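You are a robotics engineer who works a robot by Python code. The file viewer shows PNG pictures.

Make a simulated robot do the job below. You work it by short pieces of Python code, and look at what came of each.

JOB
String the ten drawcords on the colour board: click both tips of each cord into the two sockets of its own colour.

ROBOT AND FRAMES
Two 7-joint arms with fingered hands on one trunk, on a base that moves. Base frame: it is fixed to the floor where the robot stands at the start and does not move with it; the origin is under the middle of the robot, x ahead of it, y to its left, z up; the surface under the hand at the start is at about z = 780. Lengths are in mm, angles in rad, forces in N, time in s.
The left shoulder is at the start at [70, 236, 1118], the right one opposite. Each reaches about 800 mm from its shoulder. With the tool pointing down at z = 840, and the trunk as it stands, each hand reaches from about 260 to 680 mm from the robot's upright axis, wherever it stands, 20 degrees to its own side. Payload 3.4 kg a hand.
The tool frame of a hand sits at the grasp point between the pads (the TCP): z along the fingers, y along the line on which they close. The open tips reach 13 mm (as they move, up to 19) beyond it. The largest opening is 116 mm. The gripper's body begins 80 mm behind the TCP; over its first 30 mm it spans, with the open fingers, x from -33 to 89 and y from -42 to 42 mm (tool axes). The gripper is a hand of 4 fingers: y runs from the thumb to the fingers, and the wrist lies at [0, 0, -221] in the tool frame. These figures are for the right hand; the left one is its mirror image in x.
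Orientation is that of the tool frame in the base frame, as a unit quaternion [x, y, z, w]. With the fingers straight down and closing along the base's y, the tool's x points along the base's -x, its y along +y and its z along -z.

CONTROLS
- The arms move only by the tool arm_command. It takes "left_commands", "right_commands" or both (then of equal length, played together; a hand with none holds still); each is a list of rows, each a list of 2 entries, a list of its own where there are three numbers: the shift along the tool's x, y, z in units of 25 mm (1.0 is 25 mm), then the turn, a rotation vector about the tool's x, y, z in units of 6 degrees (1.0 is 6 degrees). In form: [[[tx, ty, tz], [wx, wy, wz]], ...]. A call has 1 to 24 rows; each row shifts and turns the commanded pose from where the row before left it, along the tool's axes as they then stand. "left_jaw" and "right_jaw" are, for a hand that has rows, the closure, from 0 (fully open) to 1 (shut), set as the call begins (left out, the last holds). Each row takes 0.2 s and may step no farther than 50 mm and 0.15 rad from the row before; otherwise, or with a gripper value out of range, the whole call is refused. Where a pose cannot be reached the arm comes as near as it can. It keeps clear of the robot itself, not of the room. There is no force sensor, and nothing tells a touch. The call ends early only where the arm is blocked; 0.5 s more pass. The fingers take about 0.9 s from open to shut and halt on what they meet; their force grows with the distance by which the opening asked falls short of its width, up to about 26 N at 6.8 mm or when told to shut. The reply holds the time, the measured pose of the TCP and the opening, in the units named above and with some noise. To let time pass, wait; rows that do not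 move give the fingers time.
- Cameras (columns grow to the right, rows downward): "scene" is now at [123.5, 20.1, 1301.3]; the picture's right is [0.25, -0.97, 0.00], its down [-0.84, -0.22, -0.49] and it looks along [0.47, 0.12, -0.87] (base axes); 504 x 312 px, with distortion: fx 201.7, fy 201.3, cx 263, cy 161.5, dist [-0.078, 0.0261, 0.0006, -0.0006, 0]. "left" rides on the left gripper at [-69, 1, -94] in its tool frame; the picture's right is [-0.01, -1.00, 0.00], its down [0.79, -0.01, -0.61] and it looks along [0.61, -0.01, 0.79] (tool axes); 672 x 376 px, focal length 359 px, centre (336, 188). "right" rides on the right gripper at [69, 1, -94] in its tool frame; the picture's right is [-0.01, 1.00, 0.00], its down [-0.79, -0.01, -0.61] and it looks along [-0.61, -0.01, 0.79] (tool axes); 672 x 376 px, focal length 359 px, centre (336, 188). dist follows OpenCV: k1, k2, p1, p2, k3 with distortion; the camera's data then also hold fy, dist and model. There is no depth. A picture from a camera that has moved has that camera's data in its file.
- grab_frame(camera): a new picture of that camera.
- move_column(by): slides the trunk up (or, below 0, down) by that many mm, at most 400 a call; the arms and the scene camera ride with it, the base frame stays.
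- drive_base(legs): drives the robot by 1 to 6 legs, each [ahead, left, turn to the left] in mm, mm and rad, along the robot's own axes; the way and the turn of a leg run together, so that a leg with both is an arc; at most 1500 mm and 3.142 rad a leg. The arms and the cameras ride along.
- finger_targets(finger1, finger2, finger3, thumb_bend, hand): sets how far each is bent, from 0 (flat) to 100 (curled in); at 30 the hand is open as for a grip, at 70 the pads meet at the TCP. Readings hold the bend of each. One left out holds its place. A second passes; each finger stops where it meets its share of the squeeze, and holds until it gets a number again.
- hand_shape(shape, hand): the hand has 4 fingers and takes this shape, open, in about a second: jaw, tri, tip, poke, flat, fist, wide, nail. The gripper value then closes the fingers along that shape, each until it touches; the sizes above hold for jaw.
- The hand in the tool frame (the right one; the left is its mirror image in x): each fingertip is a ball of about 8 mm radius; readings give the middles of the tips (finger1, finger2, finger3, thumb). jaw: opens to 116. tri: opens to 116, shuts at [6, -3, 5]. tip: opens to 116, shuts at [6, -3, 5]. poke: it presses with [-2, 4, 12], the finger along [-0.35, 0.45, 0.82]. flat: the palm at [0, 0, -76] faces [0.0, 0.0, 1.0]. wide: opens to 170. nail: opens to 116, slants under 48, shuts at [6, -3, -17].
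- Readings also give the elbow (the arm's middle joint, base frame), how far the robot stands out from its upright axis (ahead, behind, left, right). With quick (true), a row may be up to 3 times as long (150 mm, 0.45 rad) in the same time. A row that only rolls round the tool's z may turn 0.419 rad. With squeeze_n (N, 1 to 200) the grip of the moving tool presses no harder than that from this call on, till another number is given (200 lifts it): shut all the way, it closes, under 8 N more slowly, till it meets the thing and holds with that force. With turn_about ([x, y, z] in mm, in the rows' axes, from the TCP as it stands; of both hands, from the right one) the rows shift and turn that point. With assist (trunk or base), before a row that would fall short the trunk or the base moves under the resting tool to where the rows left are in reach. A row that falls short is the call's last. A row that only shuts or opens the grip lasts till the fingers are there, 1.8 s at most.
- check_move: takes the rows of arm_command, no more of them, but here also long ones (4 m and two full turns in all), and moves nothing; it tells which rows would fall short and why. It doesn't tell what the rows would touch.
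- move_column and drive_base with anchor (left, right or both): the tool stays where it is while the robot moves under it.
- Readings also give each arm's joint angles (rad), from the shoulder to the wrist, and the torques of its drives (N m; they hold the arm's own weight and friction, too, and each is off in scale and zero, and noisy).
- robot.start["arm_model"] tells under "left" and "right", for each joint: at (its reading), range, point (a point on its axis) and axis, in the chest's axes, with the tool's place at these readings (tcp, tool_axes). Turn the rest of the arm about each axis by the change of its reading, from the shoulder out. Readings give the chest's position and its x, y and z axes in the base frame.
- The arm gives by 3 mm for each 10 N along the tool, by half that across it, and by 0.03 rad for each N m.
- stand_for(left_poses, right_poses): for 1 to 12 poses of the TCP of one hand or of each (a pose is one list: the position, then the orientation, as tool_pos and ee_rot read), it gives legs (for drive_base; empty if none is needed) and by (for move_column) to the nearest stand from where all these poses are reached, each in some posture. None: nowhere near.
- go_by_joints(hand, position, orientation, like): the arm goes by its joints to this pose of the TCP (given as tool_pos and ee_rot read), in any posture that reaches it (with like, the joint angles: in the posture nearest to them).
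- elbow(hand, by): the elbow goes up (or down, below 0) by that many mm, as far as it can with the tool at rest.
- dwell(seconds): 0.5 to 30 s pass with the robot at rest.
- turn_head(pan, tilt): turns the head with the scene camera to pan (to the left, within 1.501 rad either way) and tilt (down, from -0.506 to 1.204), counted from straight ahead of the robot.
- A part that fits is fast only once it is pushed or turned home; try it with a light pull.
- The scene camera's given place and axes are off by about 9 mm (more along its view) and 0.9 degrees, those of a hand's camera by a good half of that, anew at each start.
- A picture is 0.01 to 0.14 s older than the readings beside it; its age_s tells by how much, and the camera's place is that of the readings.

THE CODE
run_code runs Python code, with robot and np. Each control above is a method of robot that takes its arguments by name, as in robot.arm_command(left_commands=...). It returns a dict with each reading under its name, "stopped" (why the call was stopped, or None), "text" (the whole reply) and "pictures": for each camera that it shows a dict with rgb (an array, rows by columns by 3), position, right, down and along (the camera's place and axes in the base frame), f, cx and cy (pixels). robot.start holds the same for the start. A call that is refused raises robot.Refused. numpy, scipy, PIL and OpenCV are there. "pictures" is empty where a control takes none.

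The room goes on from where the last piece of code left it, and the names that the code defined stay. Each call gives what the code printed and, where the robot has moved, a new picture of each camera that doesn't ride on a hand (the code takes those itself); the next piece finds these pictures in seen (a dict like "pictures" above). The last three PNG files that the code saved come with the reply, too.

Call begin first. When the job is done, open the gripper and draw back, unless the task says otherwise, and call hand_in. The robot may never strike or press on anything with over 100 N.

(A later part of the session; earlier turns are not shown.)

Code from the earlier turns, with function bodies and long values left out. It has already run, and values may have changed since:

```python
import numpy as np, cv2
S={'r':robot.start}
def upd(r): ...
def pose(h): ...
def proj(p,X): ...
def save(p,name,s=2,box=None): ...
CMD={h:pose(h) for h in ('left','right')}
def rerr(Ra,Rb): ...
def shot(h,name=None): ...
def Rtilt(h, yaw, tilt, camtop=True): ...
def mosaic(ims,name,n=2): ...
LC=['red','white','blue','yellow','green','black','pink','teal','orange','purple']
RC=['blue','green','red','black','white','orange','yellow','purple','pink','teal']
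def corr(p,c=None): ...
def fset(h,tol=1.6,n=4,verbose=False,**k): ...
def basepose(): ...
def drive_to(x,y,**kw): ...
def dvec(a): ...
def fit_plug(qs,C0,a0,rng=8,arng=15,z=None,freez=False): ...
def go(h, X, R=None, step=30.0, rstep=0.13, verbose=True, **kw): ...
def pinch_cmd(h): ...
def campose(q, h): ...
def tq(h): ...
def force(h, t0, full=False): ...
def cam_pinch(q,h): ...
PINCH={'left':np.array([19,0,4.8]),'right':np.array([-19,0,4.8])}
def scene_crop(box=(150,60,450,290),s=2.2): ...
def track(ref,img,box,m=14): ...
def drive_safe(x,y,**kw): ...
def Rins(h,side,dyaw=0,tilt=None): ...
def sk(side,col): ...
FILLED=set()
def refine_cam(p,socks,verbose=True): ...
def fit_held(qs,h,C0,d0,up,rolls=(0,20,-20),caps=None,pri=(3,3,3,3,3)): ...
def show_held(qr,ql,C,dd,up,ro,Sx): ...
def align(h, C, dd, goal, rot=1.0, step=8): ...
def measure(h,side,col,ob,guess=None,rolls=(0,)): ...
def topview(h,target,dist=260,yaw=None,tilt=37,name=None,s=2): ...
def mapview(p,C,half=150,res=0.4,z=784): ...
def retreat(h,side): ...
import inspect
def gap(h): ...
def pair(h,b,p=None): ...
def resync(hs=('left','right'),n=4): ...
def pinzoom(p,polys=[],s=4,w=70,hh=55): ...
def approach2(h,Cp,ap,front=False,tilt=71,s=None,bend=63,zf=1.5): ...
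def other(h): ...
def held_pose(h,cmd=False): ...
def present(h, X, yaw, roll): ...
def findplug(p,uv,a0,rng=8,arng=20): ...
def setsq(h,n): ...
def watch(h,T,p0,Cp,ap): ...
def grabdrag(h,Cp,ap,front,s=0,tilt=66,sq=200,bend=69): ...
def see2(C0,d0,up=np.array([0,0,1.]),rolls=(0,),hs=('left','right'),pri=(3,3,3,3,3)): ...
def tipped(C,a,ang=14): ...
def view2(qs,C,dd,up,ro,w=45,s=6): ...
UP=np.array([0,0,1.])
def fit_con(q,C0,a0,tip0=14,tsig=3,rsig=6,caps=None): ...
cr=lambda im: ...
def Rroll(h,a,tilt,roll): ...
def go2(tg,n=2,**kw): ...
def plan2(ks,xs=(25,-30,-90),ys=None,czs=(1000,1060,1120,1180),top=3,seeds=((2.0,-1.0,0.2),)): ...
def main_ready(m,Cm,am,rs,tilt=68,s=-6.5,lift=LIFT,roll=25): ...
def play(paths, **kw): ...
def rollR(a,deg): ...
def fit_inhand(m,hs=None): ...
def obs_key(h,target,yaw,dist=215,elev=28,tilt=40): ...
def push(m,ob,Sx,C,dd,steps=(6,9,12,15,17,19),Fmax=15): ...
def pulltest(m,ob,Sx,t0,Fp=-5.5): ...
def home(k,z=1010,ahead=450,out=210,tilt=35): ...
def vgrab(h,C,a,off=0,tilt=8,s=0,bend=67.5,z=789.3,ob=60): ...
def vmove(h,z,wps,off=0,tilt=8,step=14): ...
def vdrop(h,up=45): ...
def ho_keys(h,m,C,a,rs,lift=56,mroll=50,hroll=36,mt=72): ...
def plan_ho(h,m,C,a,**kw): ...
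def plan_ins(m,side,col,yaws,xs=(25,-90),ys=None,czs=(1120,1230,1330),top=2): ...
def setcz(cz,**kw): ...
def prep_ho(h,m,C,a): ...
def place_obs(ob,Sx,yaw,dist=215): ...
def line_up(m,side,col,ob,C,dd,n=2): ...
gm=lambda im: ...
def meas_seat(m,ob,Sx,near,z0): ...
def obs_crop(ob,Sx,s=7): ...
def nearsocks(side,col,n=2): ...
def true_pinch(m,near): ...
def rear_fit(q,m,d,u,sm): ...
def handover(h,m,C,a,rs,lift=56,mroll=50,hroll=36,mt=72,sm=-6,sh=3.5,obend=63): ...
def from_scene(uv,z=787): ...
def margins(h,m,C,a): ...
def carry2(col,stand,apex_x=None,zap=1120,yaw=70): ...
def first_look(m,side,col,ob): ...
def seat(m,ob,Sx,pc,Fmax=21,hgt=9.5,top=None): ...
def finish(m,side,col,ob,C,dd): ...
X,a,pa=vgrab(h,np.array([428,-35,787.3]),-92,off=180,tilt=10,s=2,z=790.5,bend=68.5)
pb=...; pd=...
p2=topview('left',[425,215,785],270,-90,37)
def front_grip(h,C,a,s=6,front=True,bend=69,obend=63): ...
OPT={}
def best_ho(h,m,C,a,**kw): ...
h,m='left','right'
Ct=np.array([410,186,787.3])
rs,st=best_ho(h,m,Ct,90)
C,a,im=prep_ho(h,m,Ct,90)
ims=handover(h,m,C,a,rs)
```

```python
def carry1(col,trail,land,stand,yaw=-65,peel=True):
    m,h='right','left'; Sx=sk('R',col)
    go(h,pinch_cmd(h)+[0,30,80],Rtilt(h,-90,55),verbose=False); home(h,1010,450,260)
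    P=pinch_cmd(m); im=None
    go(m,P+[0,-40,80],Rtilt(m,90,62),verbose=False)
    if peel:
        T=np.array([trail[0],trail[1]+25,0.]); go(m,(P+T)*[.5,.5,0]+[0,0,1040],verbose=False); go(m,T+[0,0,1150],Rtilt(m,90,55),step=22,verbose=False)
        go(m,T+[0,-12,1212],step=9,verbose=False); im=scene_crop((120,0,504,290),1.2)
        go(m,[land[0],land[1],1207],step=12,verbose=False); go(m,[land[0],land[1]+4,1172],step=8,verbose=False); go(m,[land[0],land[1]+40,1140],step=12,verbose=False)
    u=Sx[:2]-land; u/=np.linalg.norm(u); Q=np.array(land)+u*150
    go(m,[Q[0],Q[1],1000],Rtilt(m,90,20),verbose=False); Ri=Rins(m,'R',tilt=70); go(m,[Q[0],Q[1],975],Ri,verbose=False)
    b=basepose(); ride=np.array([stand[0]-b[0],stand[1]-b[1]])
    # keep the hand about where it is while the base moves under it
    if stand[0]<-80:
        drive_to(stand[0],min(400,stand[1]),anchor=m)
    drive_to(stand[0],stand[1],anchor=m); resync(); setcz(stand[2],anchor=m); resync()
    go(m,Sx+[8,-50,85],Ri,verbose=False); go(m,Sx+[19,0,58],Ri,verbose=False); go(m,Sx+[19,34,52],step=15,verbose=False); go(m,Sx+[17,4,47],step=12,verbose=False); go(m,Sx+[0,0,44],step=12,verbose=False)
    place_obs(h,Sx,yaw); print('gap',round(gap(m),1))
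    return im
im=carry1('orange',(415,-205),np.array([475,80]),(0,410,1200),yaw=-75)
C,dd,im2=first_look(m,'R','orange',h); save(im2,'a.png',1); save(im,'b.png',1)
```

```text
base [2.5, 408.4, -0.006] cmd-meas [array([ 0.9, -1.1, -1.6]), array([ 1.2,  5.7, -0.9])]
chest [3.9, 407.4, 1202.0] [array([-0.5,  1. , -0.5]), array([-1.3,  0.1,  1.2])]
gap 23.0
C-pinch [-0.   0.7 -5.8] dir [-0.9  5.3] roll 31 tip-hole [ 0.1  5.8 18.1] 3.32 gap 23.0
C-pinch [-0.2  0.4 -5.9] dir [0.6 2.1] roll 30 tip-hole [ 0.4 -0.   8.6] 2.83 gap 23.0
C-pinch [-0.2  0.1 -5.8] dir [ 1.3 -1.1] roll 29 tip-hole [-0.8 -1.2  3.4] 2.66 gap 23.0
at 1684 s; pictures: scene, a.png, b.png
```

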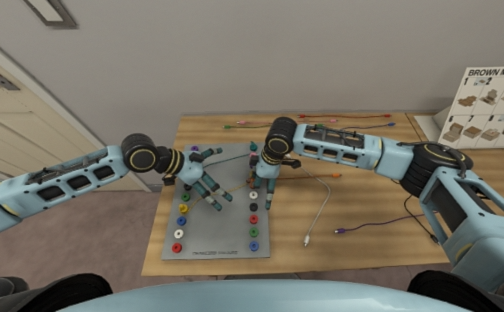

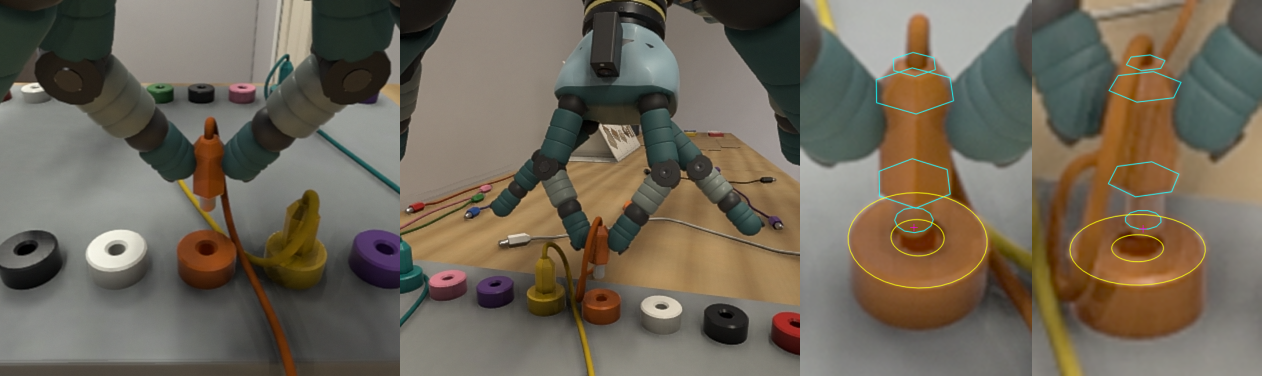

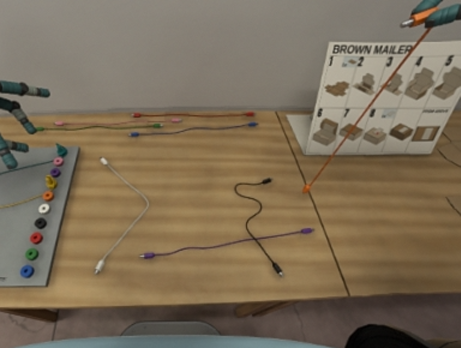

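```python
ims=finish(m,'R','orange',h,C,dd); mosaic(ims,'a.png',4)
retreat(m,'R'); home('left'); home('right')
```

```text
[(6, [-0.2, -0.4, 3.7]), (10, [0.1, -1.0, 6.7]), (13, [0.2, -1.4, 7.5]), (15, [0.4, -1.6, 9.0])] gap 23.0
after push C-S [ 0.2 -0.7 10.6] dir [ 2.4 -2.4] 2.88 pinch-S [-0.6 -0.  15.5]
seat [(4, 5.7, 19.3), (8, 11.1, 19.3), (11, 12.4, 20.9), (14, 3.7, 23.9)]
at 1714 s; pictures: scene, a.png
```

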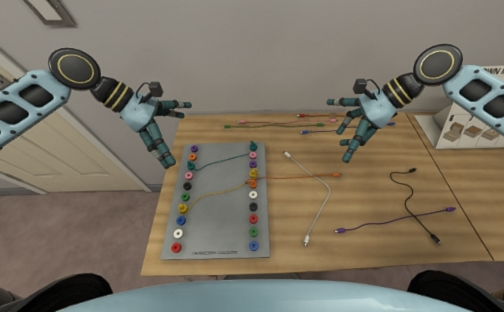

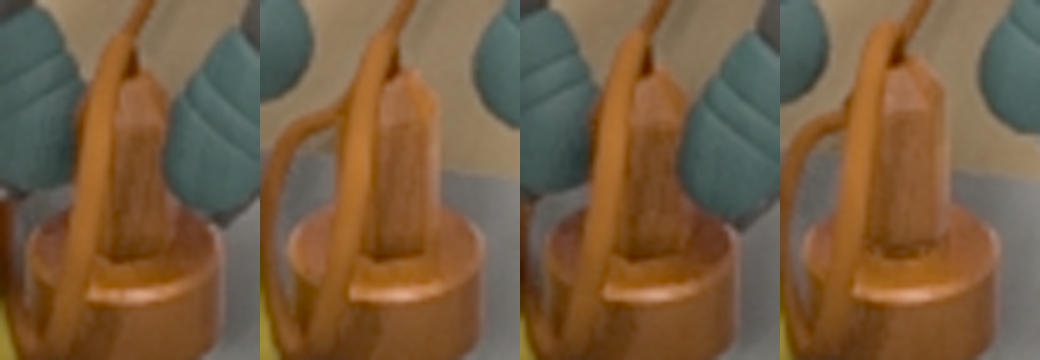

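```python
def seat(m,ob,Sx,pc,Fmax=22,hgt=9.5,top=None):
    off=pinch_cmd(m)-pc; T=Sx+[0,0,hgt+22.5] 
    if top is not None: T[:2]=top[:2]
    X=pinch_cmd(m)
    if X[2]<(T+off)[2]-6: go(m,[X[0]*.3+(T+off)[0]*.7,X[1],(T+off)[2]-4],step=10,verbose=False)
    go(m,T+off,step=10,verbose=False); a=obs_crop(ob,Sx,5); pair(m,72); t0=tq(m); X=pinch_cmd(m); log=[]; R=CMD[m][1]
    for s in (5,9,12,15,17,19,21,23,25,27):
        if s>hgt+13: break
        play({m:[(X-[0,0,s],R)]}); F=force(m,t0); log.append((s,round(F,1),round(gap(m),1)))
        if F>Fmax or gap(m)>21.5: break
    b=obs_crop(ob,Sx,5); print('seat',log)
    if gap(m)>19.5: play({m:[(X-[0,0,max(0,s-F/1.6)],R)]}); pair(m,63)
    play({m:[(X+[0,0,-2-(hgt-9.5)],R)]})
    if gap(m)<30: pair(m,63)
    c=obs_crop(ob,Sx,5)
    return [a,b,c]
def repress(m,side,col,yaw,hgt=9.5,place=True):
    ob=other(m); Sx=sk(side,col); Ri=Rins(m,side,tilt=70); o=np.array([0,-1. if side=='R' else 1,0])
    if np.linalg.norm(rerr(CMD[m][1],Ri))>0.5:
        go(m,Sx+o*60+[0,0,170],Rtilt(m,90 if side=='R' else -90,15),verbose=False); go(m,Sx+o*50+[0,0,160],Ri,verbose=False)
    go(m,Sx+o*8+[0,0,80],Ri,verbose=False); pair(m,63); go(m,Sx+[0,0,50],Ri,verbose=False)
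    if place: place_obs(ob,Sx,yaw)
    else: go(ob,*obs_key(ob,Sx+[0,0,10],yaw),verbose=False)
    near=nearsocks(side,col); pc=true_pinch(m,near); go(m,pinch_cmd(m)+(Sx+[0,0,36]-pc),step=8,verbose=False); pc=true_pinch(m,near); print(pc-Sx)
    ims=seat(m,ob,Sx,pc,22,hgt); go(m,pinch_cmd(m)+o*6+[0,0,40],step=12,verbose=False); return ims
ims=repress('right','R','orange',-65,11); mosaic(ims,'a.png',3)
```

```text
CHECK: left hand would fall short: row 12, 13 (row 12: joint 4, 5, 7 at its end (1 is at the shoulder); short by 2.0 mm and 0.087 rad; another posture of the arm reaches the last pose; with assist the robot looks for a place from which the rows are in reach)
Traceback (most recent call last):
  File "code154", line 22, in repress
    if place: place_obs(ob,Sx,yaw)
              ~~~~~~~~~^^^^^^^^^^^
  File "code133", line 9, in place_obs
    go(ob,Xo-90*f+[0,0,90],Rtilt(ob,yaw,25),verbose=False); go(ob,Xo-90*f+[0,0,80],Ro,verbose=False); go(ob,Xo,Ro,verbose=False)
                                                            ~~^^^^^^^^^^^^^^^^^^^^^^^^^^^^^^^^^^^^^^
  File "code25", line 51, in go
    return run_poses(h,poses,verbose=verbose,**kw)
  File "code25", line 34, in run_poses
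    if 'every row is in reach' not in c['text']: print('CHECK:',c['text'].split('\n')[0]); raise RuntimeError('unreachable')
                                                                                           ^^^^^^^^^^^^^^^^^^^^^^^^^^^^^^^^^
RuntimeError: unreachable
at 1728 s; pictures: scene
```

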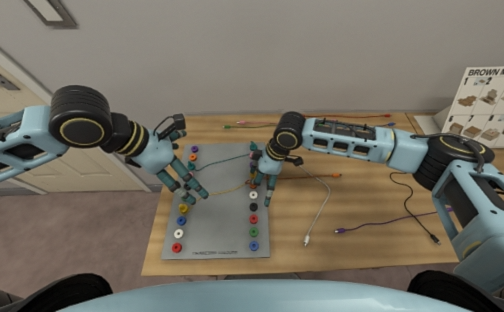

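```python
def place_obs(ob,Sx,yaw,dist=215):
    fset(ob,finger2=15,finger3=15,n=2); sg=np.sign(yaw); b=basepose()
    Xo,Ro=obs_key(ob,Sx+[0,0,10],yaw,dist)
    if np.linalg.norm(rerr(CMD[ob][1],Ro))>1.0:
        W=np.array([max(Xo[0],b[0]+400),Xo[1]-sg*90,Xo[2]+90]); go(ob,W,Rtilt(ob,sg*88,25),verbose=False); go(ob,W,Rtilt(ob,sg*88,40,False),verbose=False)
    for dy in (0,8,16,24):
        try: go(ob,*obs_key(ob,Sx+[0,0,10],yaw+sg*dy,dist),verbose=False); return
        except RuntimeError as e:
            if 'unreach' not in str(e): raise
    raise RuntimeError('no observer pose')
ims=repress('right','R','orange',-72,11); mosaic(ims,'a.png',3)
```

```text
[ 1.2  0.7 35.9]
seat [(5, 6.8, 13.5), (9, 13.0, 12.3), (12, 17.5, 13.0), (15, 23.8, 13.0)]
at 1748 s; pictures: scene, a.png
```

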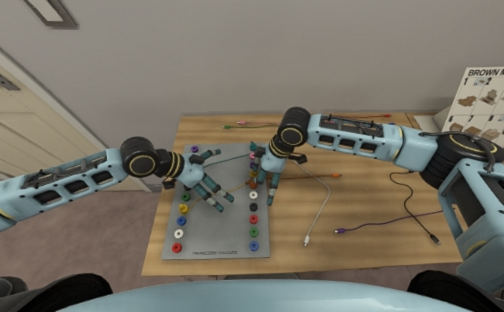

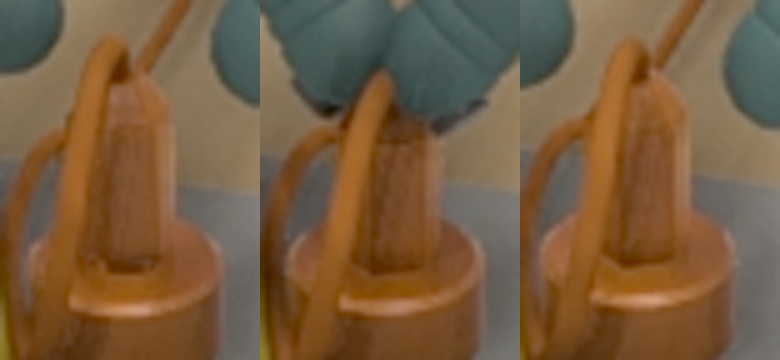

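```python
G0=from_scene((336,175)); print(G0)
retreat('right','R'); home('left'); home('right')
h,m='right','left'; Ct=np.r_[G0[0]+8,G0[1]-12,787.3]
rs,st=best_ho(h,m,Ct,-85); drive_safe(st[0],st[1]); setcz(st[2]); resync()
C,a,im=prep_ho(h,m,Ct,-85); print(margins(h,m,C,a)); save(im,'a.png',1)
r2=plan_ins('left','L','orange',(75,),top=2)
```

```text
[458.1 155.3 787. ]
best 0.44 rs -1 (25, 200, 1180)
base [23.6, 203.2, -0.002] cmd-meas [array([-0.9,  3.3,  0.6]), array([-1. ,  1.5,  1.7])]
chest [27.1, 200.2, 1179.7] [array([-1.9,  0.4,  0. ]), array([-2.6, -0.3, -0.1])]
prep [465.9 140.6 787.3] -87.5 3.47
{1: np.float64(0.38), -1: np.float64(0.45)}
yaw 75
  0.42 base(25,420) cz 1120 {'left': [1.2, 1.0, -1.3, 1.5, 1.7, -1.3, -2.7], 'right': [1.4, 0.3, -1.5, 1.5, 1.5, -0.9, -1.6]}
  0.24 base(25,420) cz 1230 {'left': [1.0, 0.9, -1.4, 1.3, 1.6, -1.1, -2.8], 'right': [1.2, 0.2, -1.6, 1.4, 1.3, -0.7, -1.7]}
at 1775 s; pictures: scene, a.png
```

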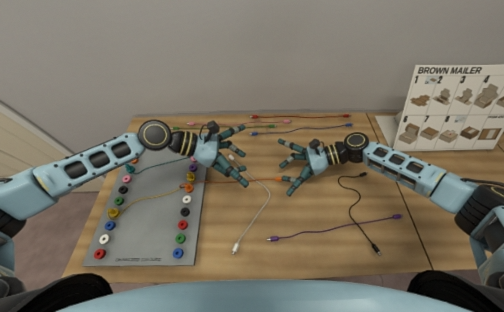

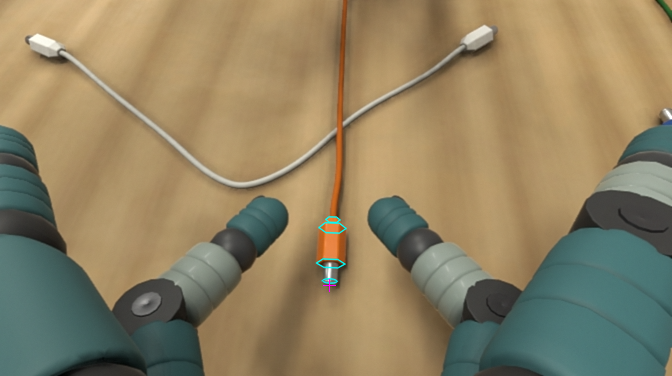

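```python
def grip_ok(m):
    T=np.array(S['r'][m+'_fingertips']); return 21.8<gap(m)<26 and abs(T[1,1]+T[2,1])<4.5
ims=handover(h,m,C,a,rs); mosaic(ims,'b.png',4)
if len(ims)==4 and grip_ok(m):
    im=carry2('orange',(25,420,1130),yaw=72)
    C,dd,im2=first_look(m,'L','orange',h); save(im2,'a.png',1)
```

```text
touch at 786.8 F 3.9 plug [466.3 141.5 787.3] -87.3 s 4.4 lat 0.3 dz 1.3 score 3.31
zt 788.1 z 784.3 F 12.5 gap 24.5
s helper 4.2 fix (np.float64(1.5), np.float64(1.5), np.float64(3.49), np.float64(-0.3)) gaps 25.0 25.0 [[19.3, 13.1, 6.1], [18.7, -11.9, 5.8]]
chest [26.9, 199.7, 1230.5] [array([1.1, 0.4, 0.5]), array([ 0.1, -0.4,  1. ])]
base [22.4, 417.3, 0.008] cmd-meas [array([ 0.5,  3.2, -1.4]), array([ 1.2,  2.7, -1. ])]
chest [27.4, 417.1, 1130.9] [array([2.4, 0.7, 1. ]), array([-1.1, -1.6, -0.1])]
gap 25.0
C-pinch [ 0.5  1.2 -4.6] dir [-1.4 -1.1] roll 33 tip-hole [ 2.9  1.1 19.8] 3.57 gap 25.0
C-pinch [ 0.6  1.3 -4.8] dir [-0.3 -1.2] roll 33 tip-hole [-1.5 -1.5 10.2] 3.3 gap 25.0
C-pinch [-2.   2.  -4.5] dir [-0.3  2.6] roll 26 tip-hole [-0.7  2.4  1.1] 2.93 gap 22.7
at 1853 s; pictures: scene, b.png, a.png
```

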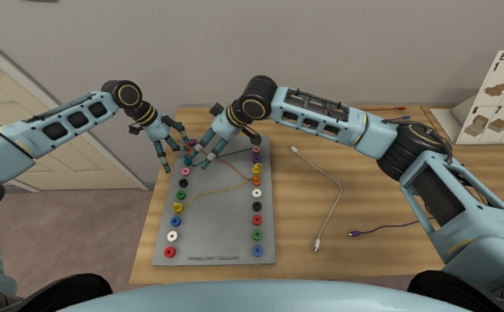

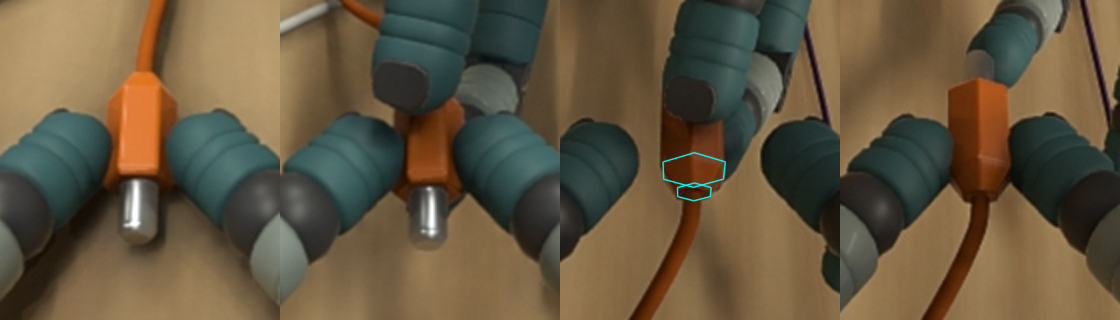

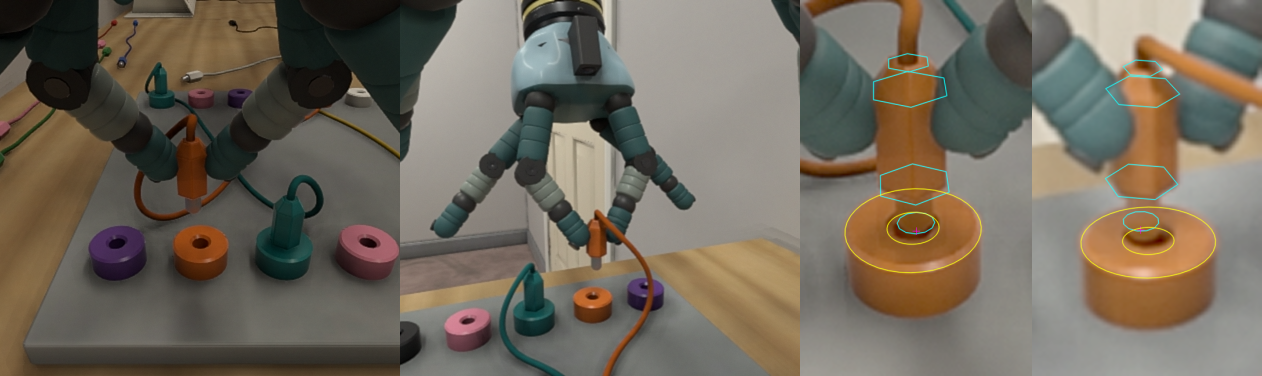

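```python
Sx=sk('L','orange'); align(m,C,dd,Sx+[0,0.8,4],rot=0.0)
C,dd,ro,up,qs=measure(m,'L','orange',h); align(m,C,dd,Sx+[0,0,3.2],rot=0.4)
C,dd,ro,up,qs=measure(m,'L','orange',h); save(gm(show_held(qs[0],qs[1],C,dd,up,ro,Sx)),'a.png',1)
```

```text
C-pinch [-2.5  0.5 -5. ] dir [-1.   0.8] roll 29 tip-hole [-0.7 -0.7  4.5] 3.14 gap 21.8
C-pinch [-2.4  0.6 -5. ] dir [-0.8 -0.1] roll 28 tip-hole [-0.6 -0.5  2.4] 3.09 gap 21.8
at 1858 s; pictures: scene, a.png
```

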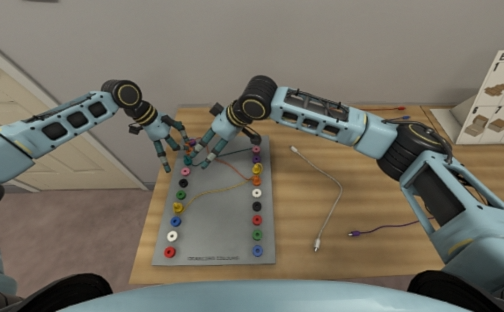

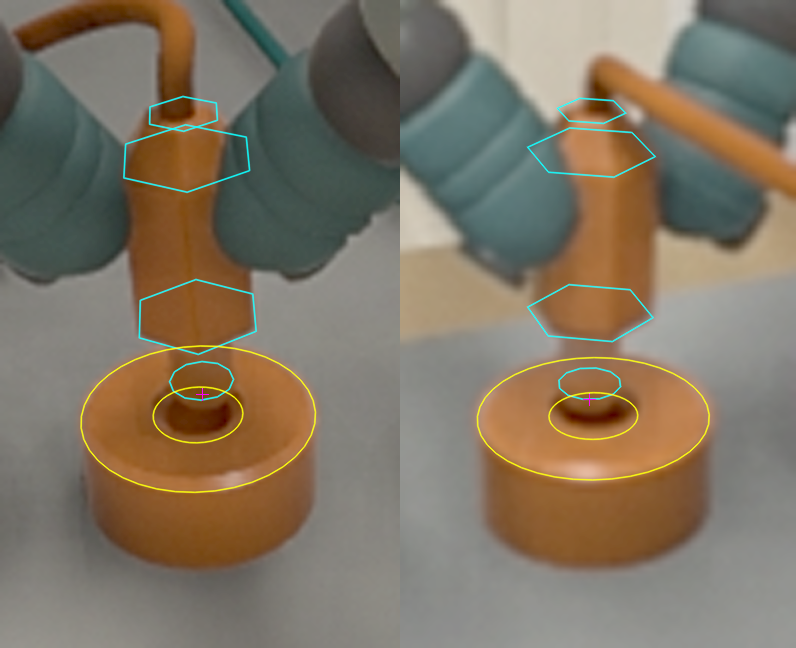

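```python
ims=finish(m,'L','orange',h,C,dd); mosaic(ims,'a.png',4)
```

```text
[(6, [-0.4, 0.6, 4.5]), (10, [-0.8, 0.6, 8.2]), (13, [-1.5, -0.7, 4.0]), (15, [-1.4, 0.0, 5.7])] gap 19.0
little resistance
at 1864 s; pictures: scene, a.png
```

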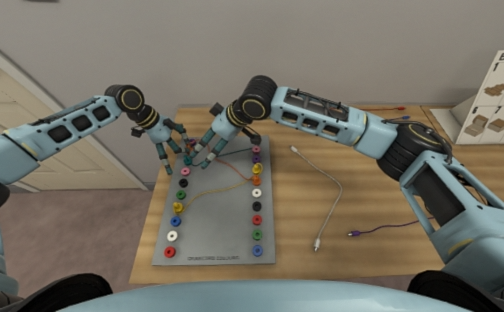

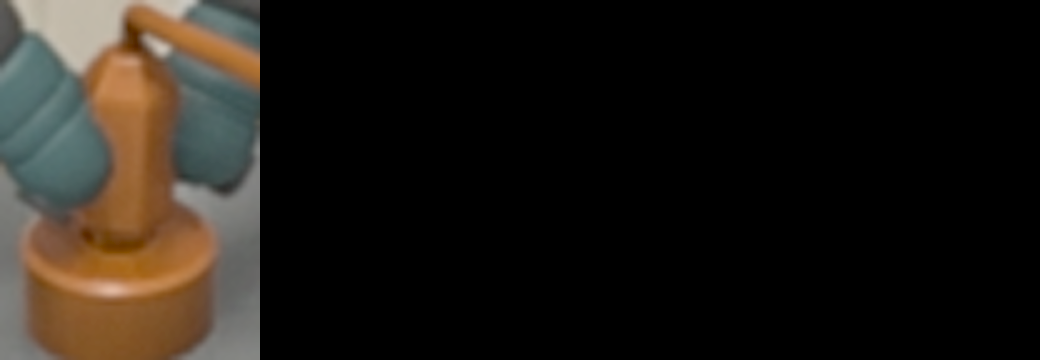

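```python
def finish2(m,side,col,ob,F):
    Sx=sk(side,col); go(m,pinch_cmd(m)+[0,0,max(F,0)/2.2],verbose=False); pair(m,63)
    near=nearsocks(side,col); best=None
    qs=[refine_cam(shot(k),near,False) if near else corr(shot(k)) for k in (m,ob)]
    tp,tR=campose(qs[0],m); up=tR[:,0]*(1 if m=='right' else -1); up=up-UP*up[2]; up/=np.linalg.norm(up)
    for z0 in (10.5,13,15.5):
        r=fit_held(qs,m,Sx+[0,0,z0],-UP,up,(30,),pri=(1,1,3,1.5,1.5))
        if best is None or r[3]>best[3]: best=r
    C2,d2,ro,scv=best; pc=tp+tR@(np.array(S['r'][m+'_fingertips'])[1:3].mean(0))
    print('after push C-S',C2-Sx,'dir',np.degrees(d2[:2]),round(scv,2),'pinch-S',pc-Sx)
    hgt=float(np.clip(C2[2]-Sx[2]-0.7,9.5,16))
    go(m,pinch_cmd(m)+[0,0,6],Rins(m,side,tilt=70),verbose=False); pc=pc+[0,0,6]
    ims=seat(m,ob,Sx,pc,22,hgt,Sx+np.clip(C2-12*d2-Sx,-1.5,1.5)*0.5)
    FILLED.add((side,(LC if side=='L' else RC).index(col)))
    go(m,pinch_cmd(m)+[0,6 if side=='L' else -6,40],step=12,verbose=False)
    return ims
def finish(m,side,col,ob,C,dd):
    Sx=sk(side,col); X0,t0,s_=push(m,ob,Sx,C,dd,steps=(6,10,13)); i0=obs_crop(ob,Sx,5); F=force(m,t0)
    if F<4.5: print('little resistance'); return [i0]
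    return [i0]+finish2(m,side,col,ob,F)
def line_up(m,side,col,ob,C,dd,n=2):
    Sx=sk(side,col); ims=[]
    for z,rot in ((9,0.85),(3.6,0.5))[-n:]:
        align(m,C,dd,Sx+[0,0,z],rot=rot); C,dd,ro,up,qs=measure(m,side,col,ob); ims.append(show_held(qs[0],qs[1],C,dd,up,ro,Sx))
    return C,dd,ims
ims=finish2(m,'L','orange',h,4.5); mosaic(ims,'a.png',3)
```

```text
after push C-S [ 1.5  0.9 11.8] dir [-2.2  0.6] 3.02 pinch-S [ 3.7 -2.4 12.2]
seat [(5, 2.6, 13.9), (9, 4.6, 12.5), (12, 7.2, 11.9), (15, 8.2, 12.4), (17, 10.3, 12.4), (19, 14.6, 11.6), (21, 16.9, 11.6), (23, 17.8, 12.3)]
at 1877 s; pictures: scene, a.png
```

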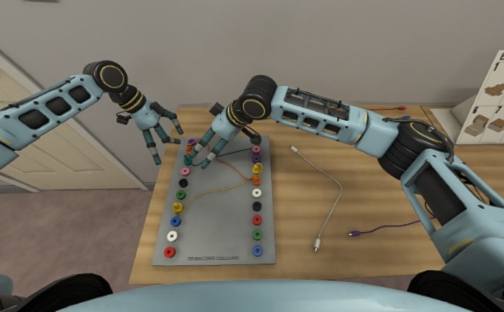

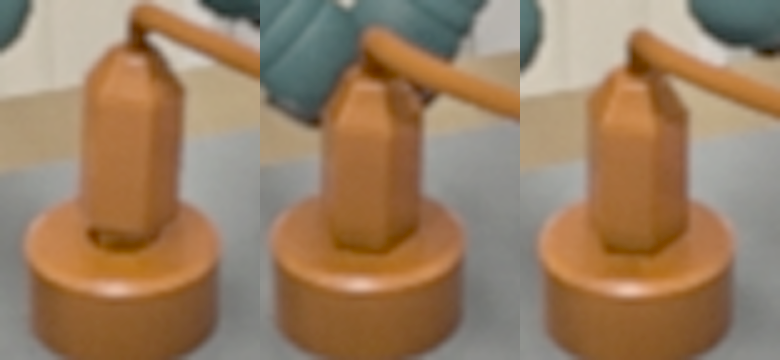

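```python
def true_pinch(m,near):
    p=shot(m); q=refine_cam(p,near,False) if near else corr(p); tp,tR=campose(q,m); a=tp+tR@PINCH[m]; b=pose(m)[0]+pose(m)[1]@PINCH[m]
    return 0.6*a+0.4*b
_src=inspect.getsource(finish2).replace("pc=tp+tR@(np.array(S['r'][m+'_fingertips'])[1:3].mean(0))","pc=0.6*(tp+tR@PINCH[m])+0.4*(pose(m)[0]+pose(m)[1]@PINCH[m])"); exec(_src)
retreat(m,'L'); home('right'); home('left')
drive_safe(25,330); resync(); k='right'
X,a,pa=vgrab(k,np.array([557,308,787.3]),43,off=0,tilt=10,s=0,z=790.3,bend=68.5)
pb=vmove(k,X[2],[(X[0]+8,X[1]-25,55)],tilt=10); print(gap(k))
if 21.5<gap(k)<28:
    pb=vmove(k,X[2],[(560,200,75),(520,125,85),(518,145,90)],tilt=10); print(gap(k)); pd=vdrop(k)
mosaic([pinzoom(x,[],1,220,150) for x in (pa,pb,pd)],'a.png',3)
```

```text
base [26.4, 331.1, -0.007] cmd-meas [array([0.9, 1. , 0.2]), array([ 2.4,  2.9, -0.3])]
vgrab [556.9 307.4 787.3] 41.7 2.68 gap 22.6 z 790.3
22.6
23.799999999999997
at 1911 s; pictures: scene, a.png
```

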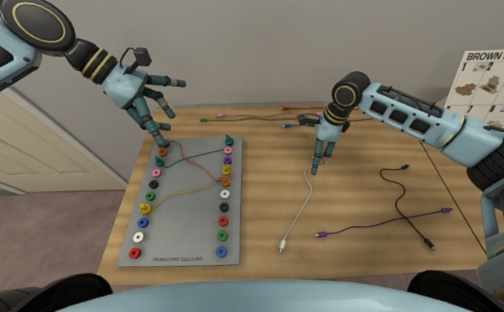

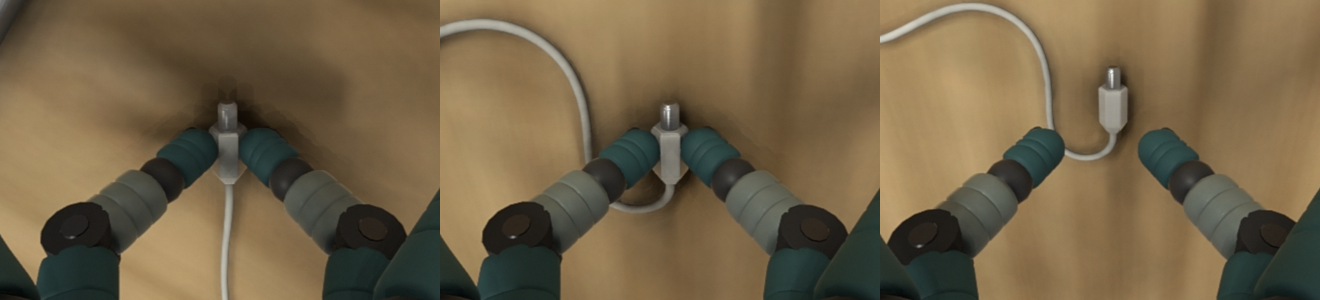

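```python
home('right'); h,m='left','right'; Ct=np.array([518,145,787.3])
def best_ho(h,m,C,a,prefer=0,**kw):
    import io,contextlib
    with contextlib.redirect_stdout(io.StringIO()): r=plan_ho(h,m,C,a,**kw)
    b=basepose(); cz=S['r']['chest position'][2]
    L=[(o[0]+0.15*prefer*rs-0.0002*np.hypot(o[1]-b[0],o[2]-b[1])-0.0003*abs(o[3]-cz),rs,o) for rs in r for o in r[rs]]
    sc_,rs,o=max(L,key=lambda t:t[0]); print('best',round(o[0],2),'rs',rs,o[1:4]); return rs,o[1:4]
rs,st=best_ho(h,m,Ct,90,1); drive_safe(st[0],st[1]); setcz(st[2]); resync()
C,a,im=prep_ho(h,m,Ct,90); print(margins(h,m,C,a))
ims=handover(h,m,C,a,rs); mosaic(ims,'b.png',4)
r2=plan_ins('right','R','white',(-75,),xs=(-30,-90),top=2)
```

```text
best 0.41 rs 1 (25, 140, 1120)
base [24.4, 133.8, -0.002] cmd-meas [array([ 1.2, -8.6, -0.6]), array([-0.9, -5. ,  4. ])]
prep [525.1 141.5 787.3] 90.8 3.05
{1: np.float64(0.33), -1: np.float64(0.38)}
touch at 785.9 F 4.0 plug [524.1 141.4 787.3] 90.1 s 4.2 lat -0.2 dz -0.3 score 2.99
zt 787.2 z 783.4 F 11.7 gap 25.7
s helper 6.2 fix (np.float64(0.5), np.float64(4.0), np.float64(2.95), np.float64(-0.2)) gaps 23.1 23.1 [[-19.0, 11.7, 5.4], [-19.1, -11.4, 5.2]]
yaw -75
  0.84 base(-90,500) cz 1230 {'right': [1.1, 0.6, -1.6, 1.5, 1.5, -1.0, -2.4], 'left': [1.1, 0.8, -1.5, 1.8, 1.4, -0.7, -1.9]}
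  0.81 base(-90,420) cz 1230 {'right': [1.1, 0.4, -1.6, 1.4, 1.4, -1.0, -2.2], 'left': [1.0, 1.0, -1.4, 1.9, 1.6, -0.7, -2.2]}
at 1950 s; pictures: scene, b.png
```

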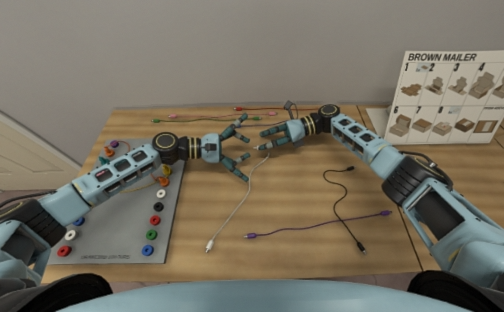

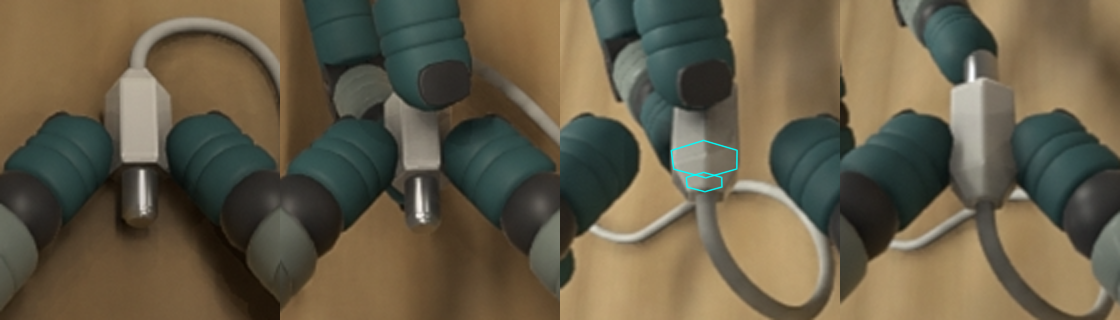

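```python
im=carry1('white',(425,110),np.array([440,70]),(-90,430,1220),yaw=-72)
C,dd,im2=first_look(m,'R','white',h); save(im2,'a.png',1); save(im,'b.png',1)
```

```text
base [-89.3, 409.9, -0.001] cmd-meas [array([3.6, 4.3, 1.6]), array([-1.5, -4.8, -3.3])]
base [-93.6, 432.1, -0.002] cmd-meas [array([0.2, 5.7, 2.9]), array([-1.7, -4.9, -3.2])]
chest [-88.2, 428.5, 1220.4] [array([-1.3,  0.2, -2. ]), array([ 0.9, -1.7,  0. ])]
gap 23.1
C-pinch [ 0.1 -0.2 -5.1] dir [0.4 1.9] roll 32 tip-hole [ 0.3  0.1 18.8] 2.51 gap 23.1
C-pinch [ 0.1 -0.5 -4.9] dir [-0.   0.1] roll 32 tip-hole [ 0.6 -0.7  8.1] 2.27 gap 23.1
C-pinch [ 0.1  0.3 -5.4] dir [-0.2 -2. ] roll 31 tip-hole [0.3 0.3 3.7] 2.11 gap 23.1
at 2006 s; pictures: scene, a.png, b.png
```

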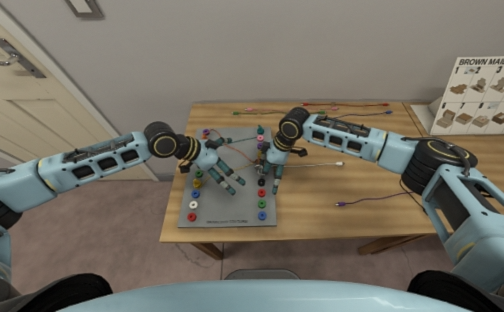

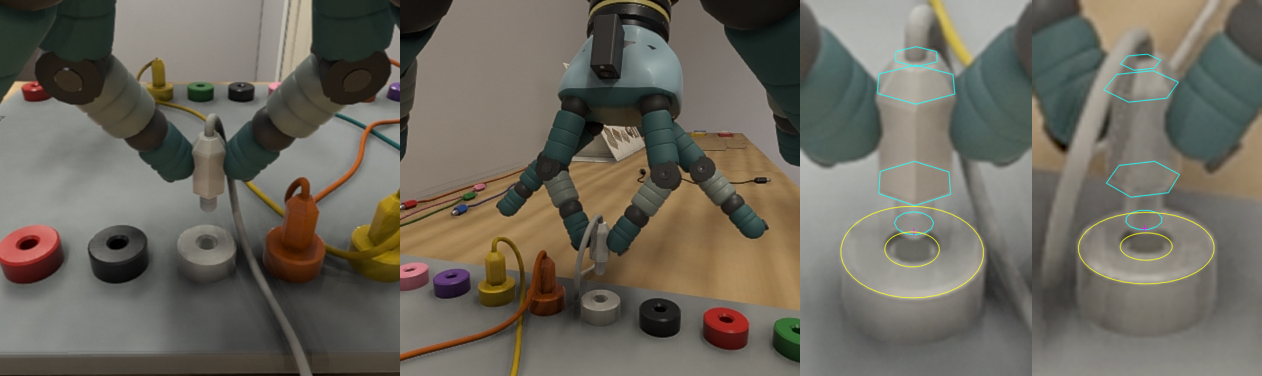

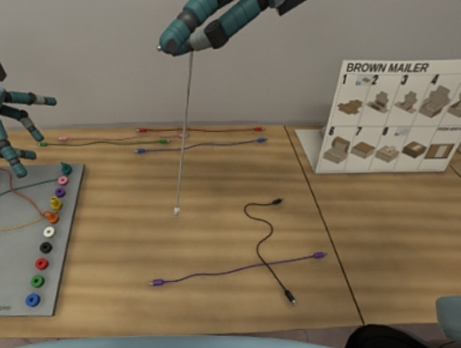

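```python
G0=from_scene((339,164)); print(G0)
ims=finish(m,'R','white',h,C,dd); mosaic(ims,'a.png',4)
def goto_second(G0,ag):
    retreat('right','R'); home('left'); home('right')
    Ct=np.r_[G0[0]+8,G0[1]-13,787.3]
    rs,st=best_ho('right','left',Ct,ag); drive_safe(st[0],st[1]); setcz(st[2]); resync()
    C,a,im=prep_ho('right','left',Ct,ag); mg=margins('right','left',C,a); print(mg); return C,a,im,max(mg,key=mg.get)
if len(ims)==4:
    h,m='right','left'; C,a,im,rs=goto_second(G0,-83); save(im,'b.png',1)
    r2=plan_ins('left','L','white',(75,),xs=(-90,-150),top=2)
```

```text
[419.5 156.3 787. ]
[(6, [-0.9, -1.2, 5.9]), (10, [-0.6, -1.7, 9.4]), (13, [-0.4, -1.7, 8.6])] gap 22.0
after push C-S [ 0.  -0.6 11.5] dir [ 2.9 -1.9] 2.0 pinch-S [-0.2  1.1 17.3]
seat [(5, 6.0, 11.7), (9, 8.6, 13.4), (12, 11.8, 12.2), (15, 19.0, 11.8), (17, 23.6, 12.1)]
best 0.45 rs -1 (25, 200, 1180)
base [-86.9, 198.7, 0.006] cmd-meas [array([ 1.8,  4. , -0.9]), array([ 2.8,  2.6, -0.1])]
base [23.8, 197.9, -0.004] cmd-meas [array([ 1.9, -1.2, -2. ]), array([ 2.2, -0.1, -0.9])]
chest [27.7, 197.2, 1179.9] [array([ 2.1, -1.9, -1.7]), array([ 2.2, -1.5, -0.7])]
prep [432.4 139.1 787.3] -87.4 3.29
{1: np.float64(0.39), -1: np.float64(0.43)}
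yaw 75
  0.86 base(-150,600) cz 1330 {'left': [0.9, 0.6, -1.7, 1.5, 1.3, -0.8, -2.2], 'right': [0.9, 0.9, -1.6, 1.9, 1.2, -0.5, -1.9]}
  0.86 base(-90,500) cz 1330 {'left': [0.8, 0.9, -1.7, 1.7, 1.2, -0.7, -2.3], 'right': [0.8, 0.6, -1.7, 1.9, 0.6, -0.6, -1.4]}
at 2048 s; pictures: scene, a.png, b.png
```

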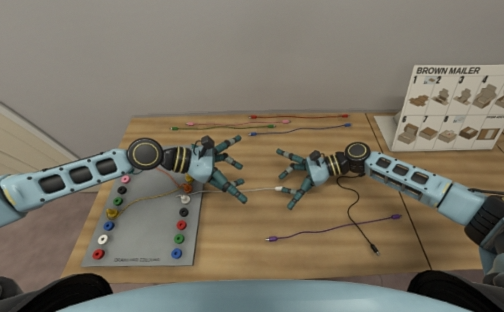

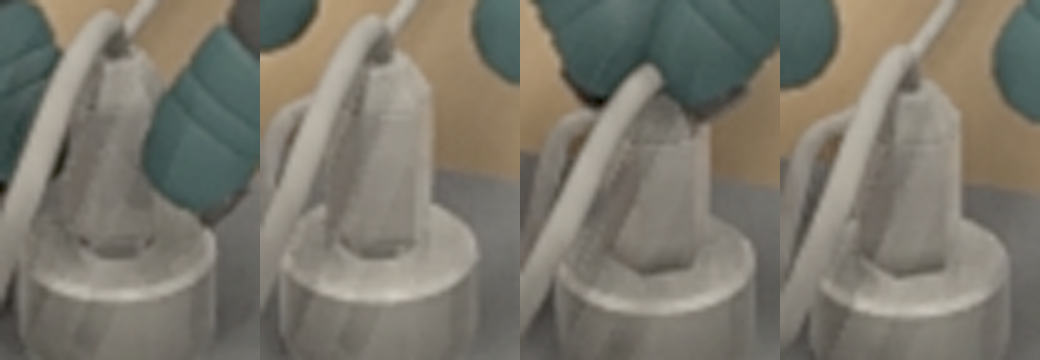

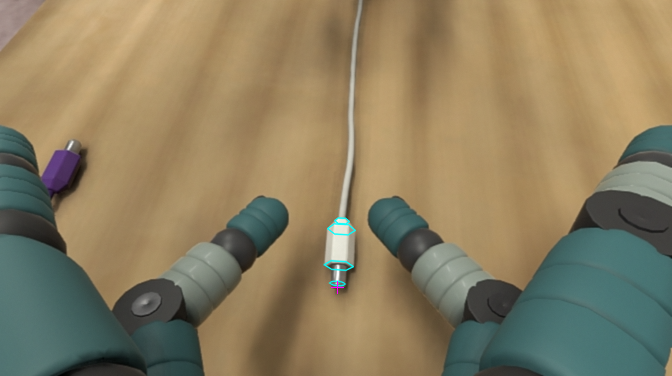

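```python
ims=handover(h,m,C,a,rs); mosaic(ims,'b.png',4)
if len(ims)==4 and grip_ok(m):
    im=carry2('white',(-125,550,1260),apex_x=405,yaw=72)
    C,dd,im2=first_look(m,'L','white',h); save(im2,'a.png',1)
```

```text
touch at 785.9 F 5.1 plug [431.8 137.8 787.3] -86.8 s 2.6 lat -0.2 dz 0.3 score 3.04
zt 787.6 z 783.4 F 11.5 gap 26.4
s helper 4.0 fix (np.float64(2.0), np.float64(2.5), np.float64(2.86), np.float64(0.1)) gaps 23.6 22.9 [[19.1, 14.0, 6.9], [18.9, -8.9, 5.1]]
at 2074 s; pictures: scene, b.png
```

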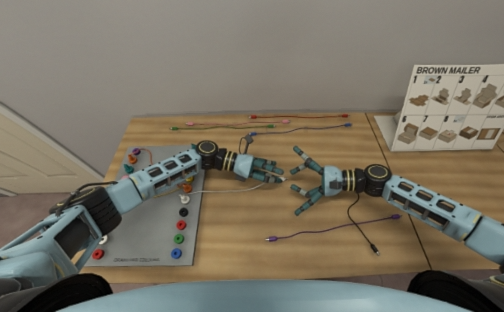

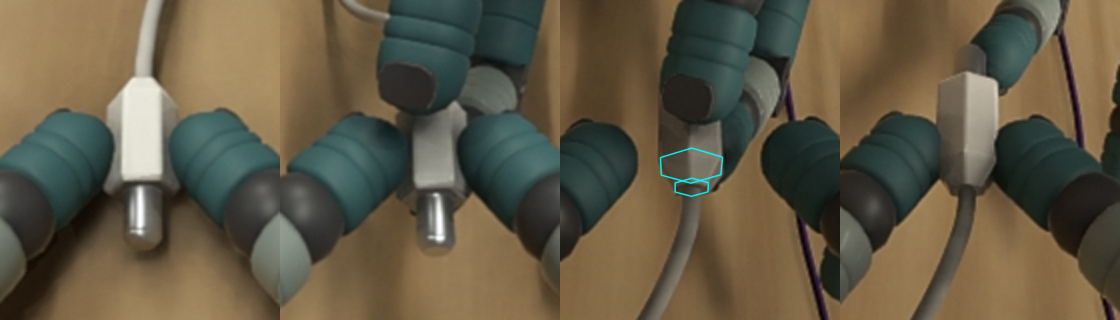

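```python
def steady(m,T=4):
    a=shot(m); upd(robot.dwell(seconds=T)); b=shot(m); uv=proj(corr(a),held_pose(m)[0])[0].astype(int)
    sh,mx=track(a['rgb'],b['rgb'],(uv[0]-14,uv[1]-36,uv[0]+14,uv[1]+30)); print('drift px',sh,round(mx,2),'gap',round(gap(m),1)); return np.abs(sh).max()<0.8 and gap(m)>21.5,pinzoom(b,[],3,60,70)
ok,im=steady(m); save(im,'b.png',1)
if ok:
    im=carry2('white',(-125,550,1260),apex_x=405,yaw=72)
    C,dd,im2=first_look(m,'L','white',h); save(im2,'a.png',1)
```

```text
drift px [0. 0.] 1.0 gap 22.9
chest [27.8, 195.9, 1225.0] [array([-0.8,  0.1,  0.6]), array([-0.1, -0.2,  0.8])]
base [-124.7, 401.7, -0.01] cmd-meas [array([-2. ,  7.5, -1.9]), array([0.6, 5. , 0. ])]
base [-123.9, 544.6, -0.001] cmd-meas [array([-0.2,  6.3, -3.3]), array([ 3.7, -3.1, -0.3])]
chest [-122.5, 545.1, 1261.1] [array([ 0.1, -0.3,  1.5]), array([-0.4,  1.2,  0.6])]
gap 22.9
C-pinch [-0.   1.5 -6.1] dir [ 4.1 -1.8] roll 28 tip-hole [-0.8  0.8 19.7] 1.92 gap 22.9
C-pinch [-0.3  1.8 -6. ] dir [0.6 0.3] roll 29 tip-hole [ 0.7 -1.2  8.7] 2.04 gap 22.9
C-pinch [-0.4  2.6 -5.9] dir [ 0.6 -1.7] roll 29 tip-hole [-1.   0.3  3.4] 2.01 gap 22.9
at 2135 s; pictures: scene, b.png, a.png
```

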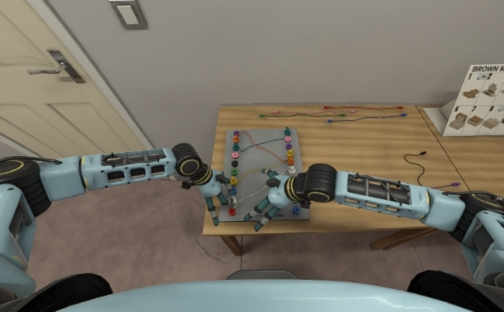

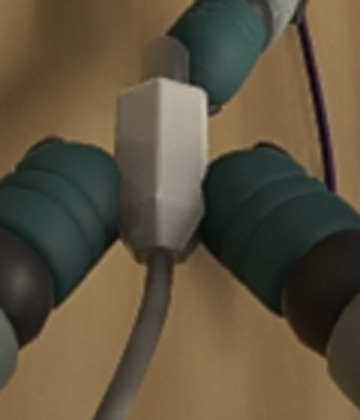

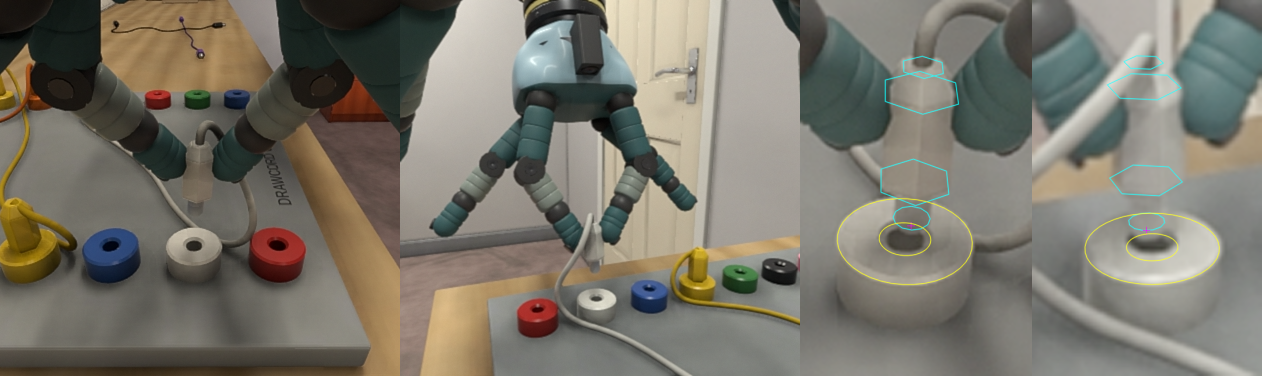

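```python
ims=finish(m,'L','white',h,C,dd)
if len(ims)==4:
    ims+=repress('left','L','yellow',72,9.5,place=False)
    retreat(m,'L'); home('right'); home('left')
mosaic(ims,'a.png',4)
```

```text
[(6, [-1.6, 0.7, 5.7]), (10, [-1.3, 1.0, 8.0]), (13, [-1.9, 1.2, 9.0])] gap 23.6
after push C-S [ 0.1 -0.5 11.8] dir [0.6 6.7] 2.05 pinch-S [ 3.5 -2.4 18.6]
seat [(5, 5.3, 13.5), (9, 11.9, 10.9), (12, 15.7, 10.9), (15, 19.6, 10.9), (17, 20.9, 11.8), (19, 26.7, 11.1)]
[ 0.4  0.7 36.3]
seat [(5, 5.0, 12.7), (9, 12.7, 11.8), (12, 16.6, 13.9), (15, 24.4, 11.6)]
at 2180 s; pictures: scene, a.png
```

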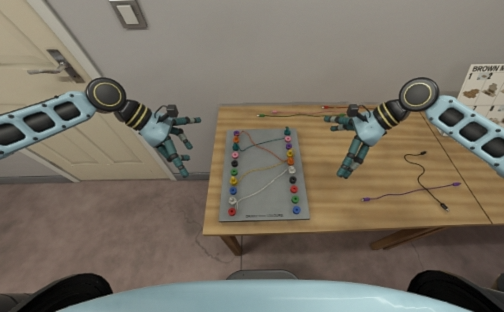

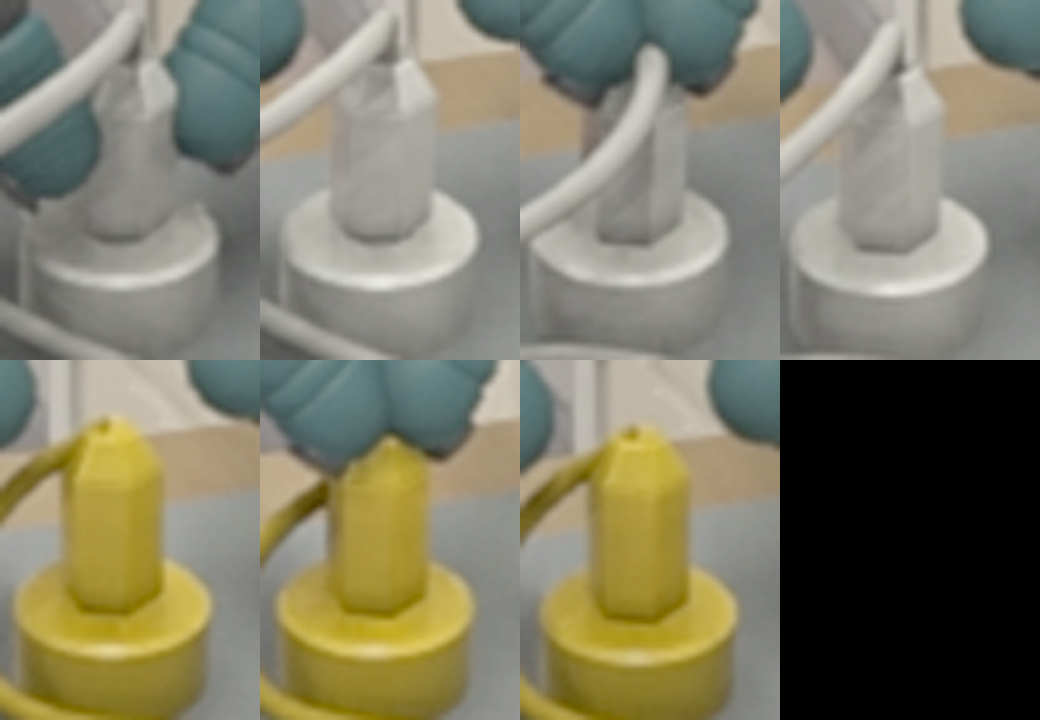

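```python
drive_safe(25,130); setcz(1120); resync(); k='right'
X,a,pa=vgrab(k,np.array([480,-152,787.3]),-72,off=180,tilt=0,s=0,z=790.3,bend=68.5)
pb=vmove(k,X[2],[(X[0]+18,X[1]-14,-30)],off=180,tilt=0); print(gap(k))
if 21.5<gap(k)<28:
    pb=vmove(k,X[2],[(530,-160,25),(555,-110,80),(530,90,98),(515,125,100),(514,142,90)],off=180,tilt=0); print(gap(k)); pd=vdrop(k)
mosaic([pinzoom(x,[],1,220,150) for x in (pa,pb,pd)],'a.png',3)
```

```text
base [-93.2, 137.0, 0.007] cmd-meas [array([-5.3, 10.8, -1.8]), array([-4. ,  8.2,  0.1])]
base [25.3, 128.5, -0.003] cmd-meas [array([-5.5,  7. ,  1. ]), array([-2.5,  4.5, -0.4])]
chest [28.9, 129.6, 1118.3] [array([-3.5,  7.4, -0.9]), array([-1.6,  4.6, -2.4])]
vgrab [ 479.9 -150.8  787.3] -68.3 2.3 gap 23.8 z 790.3
22.4
20.9
at 2207 s; pictures: scene, a.png
```

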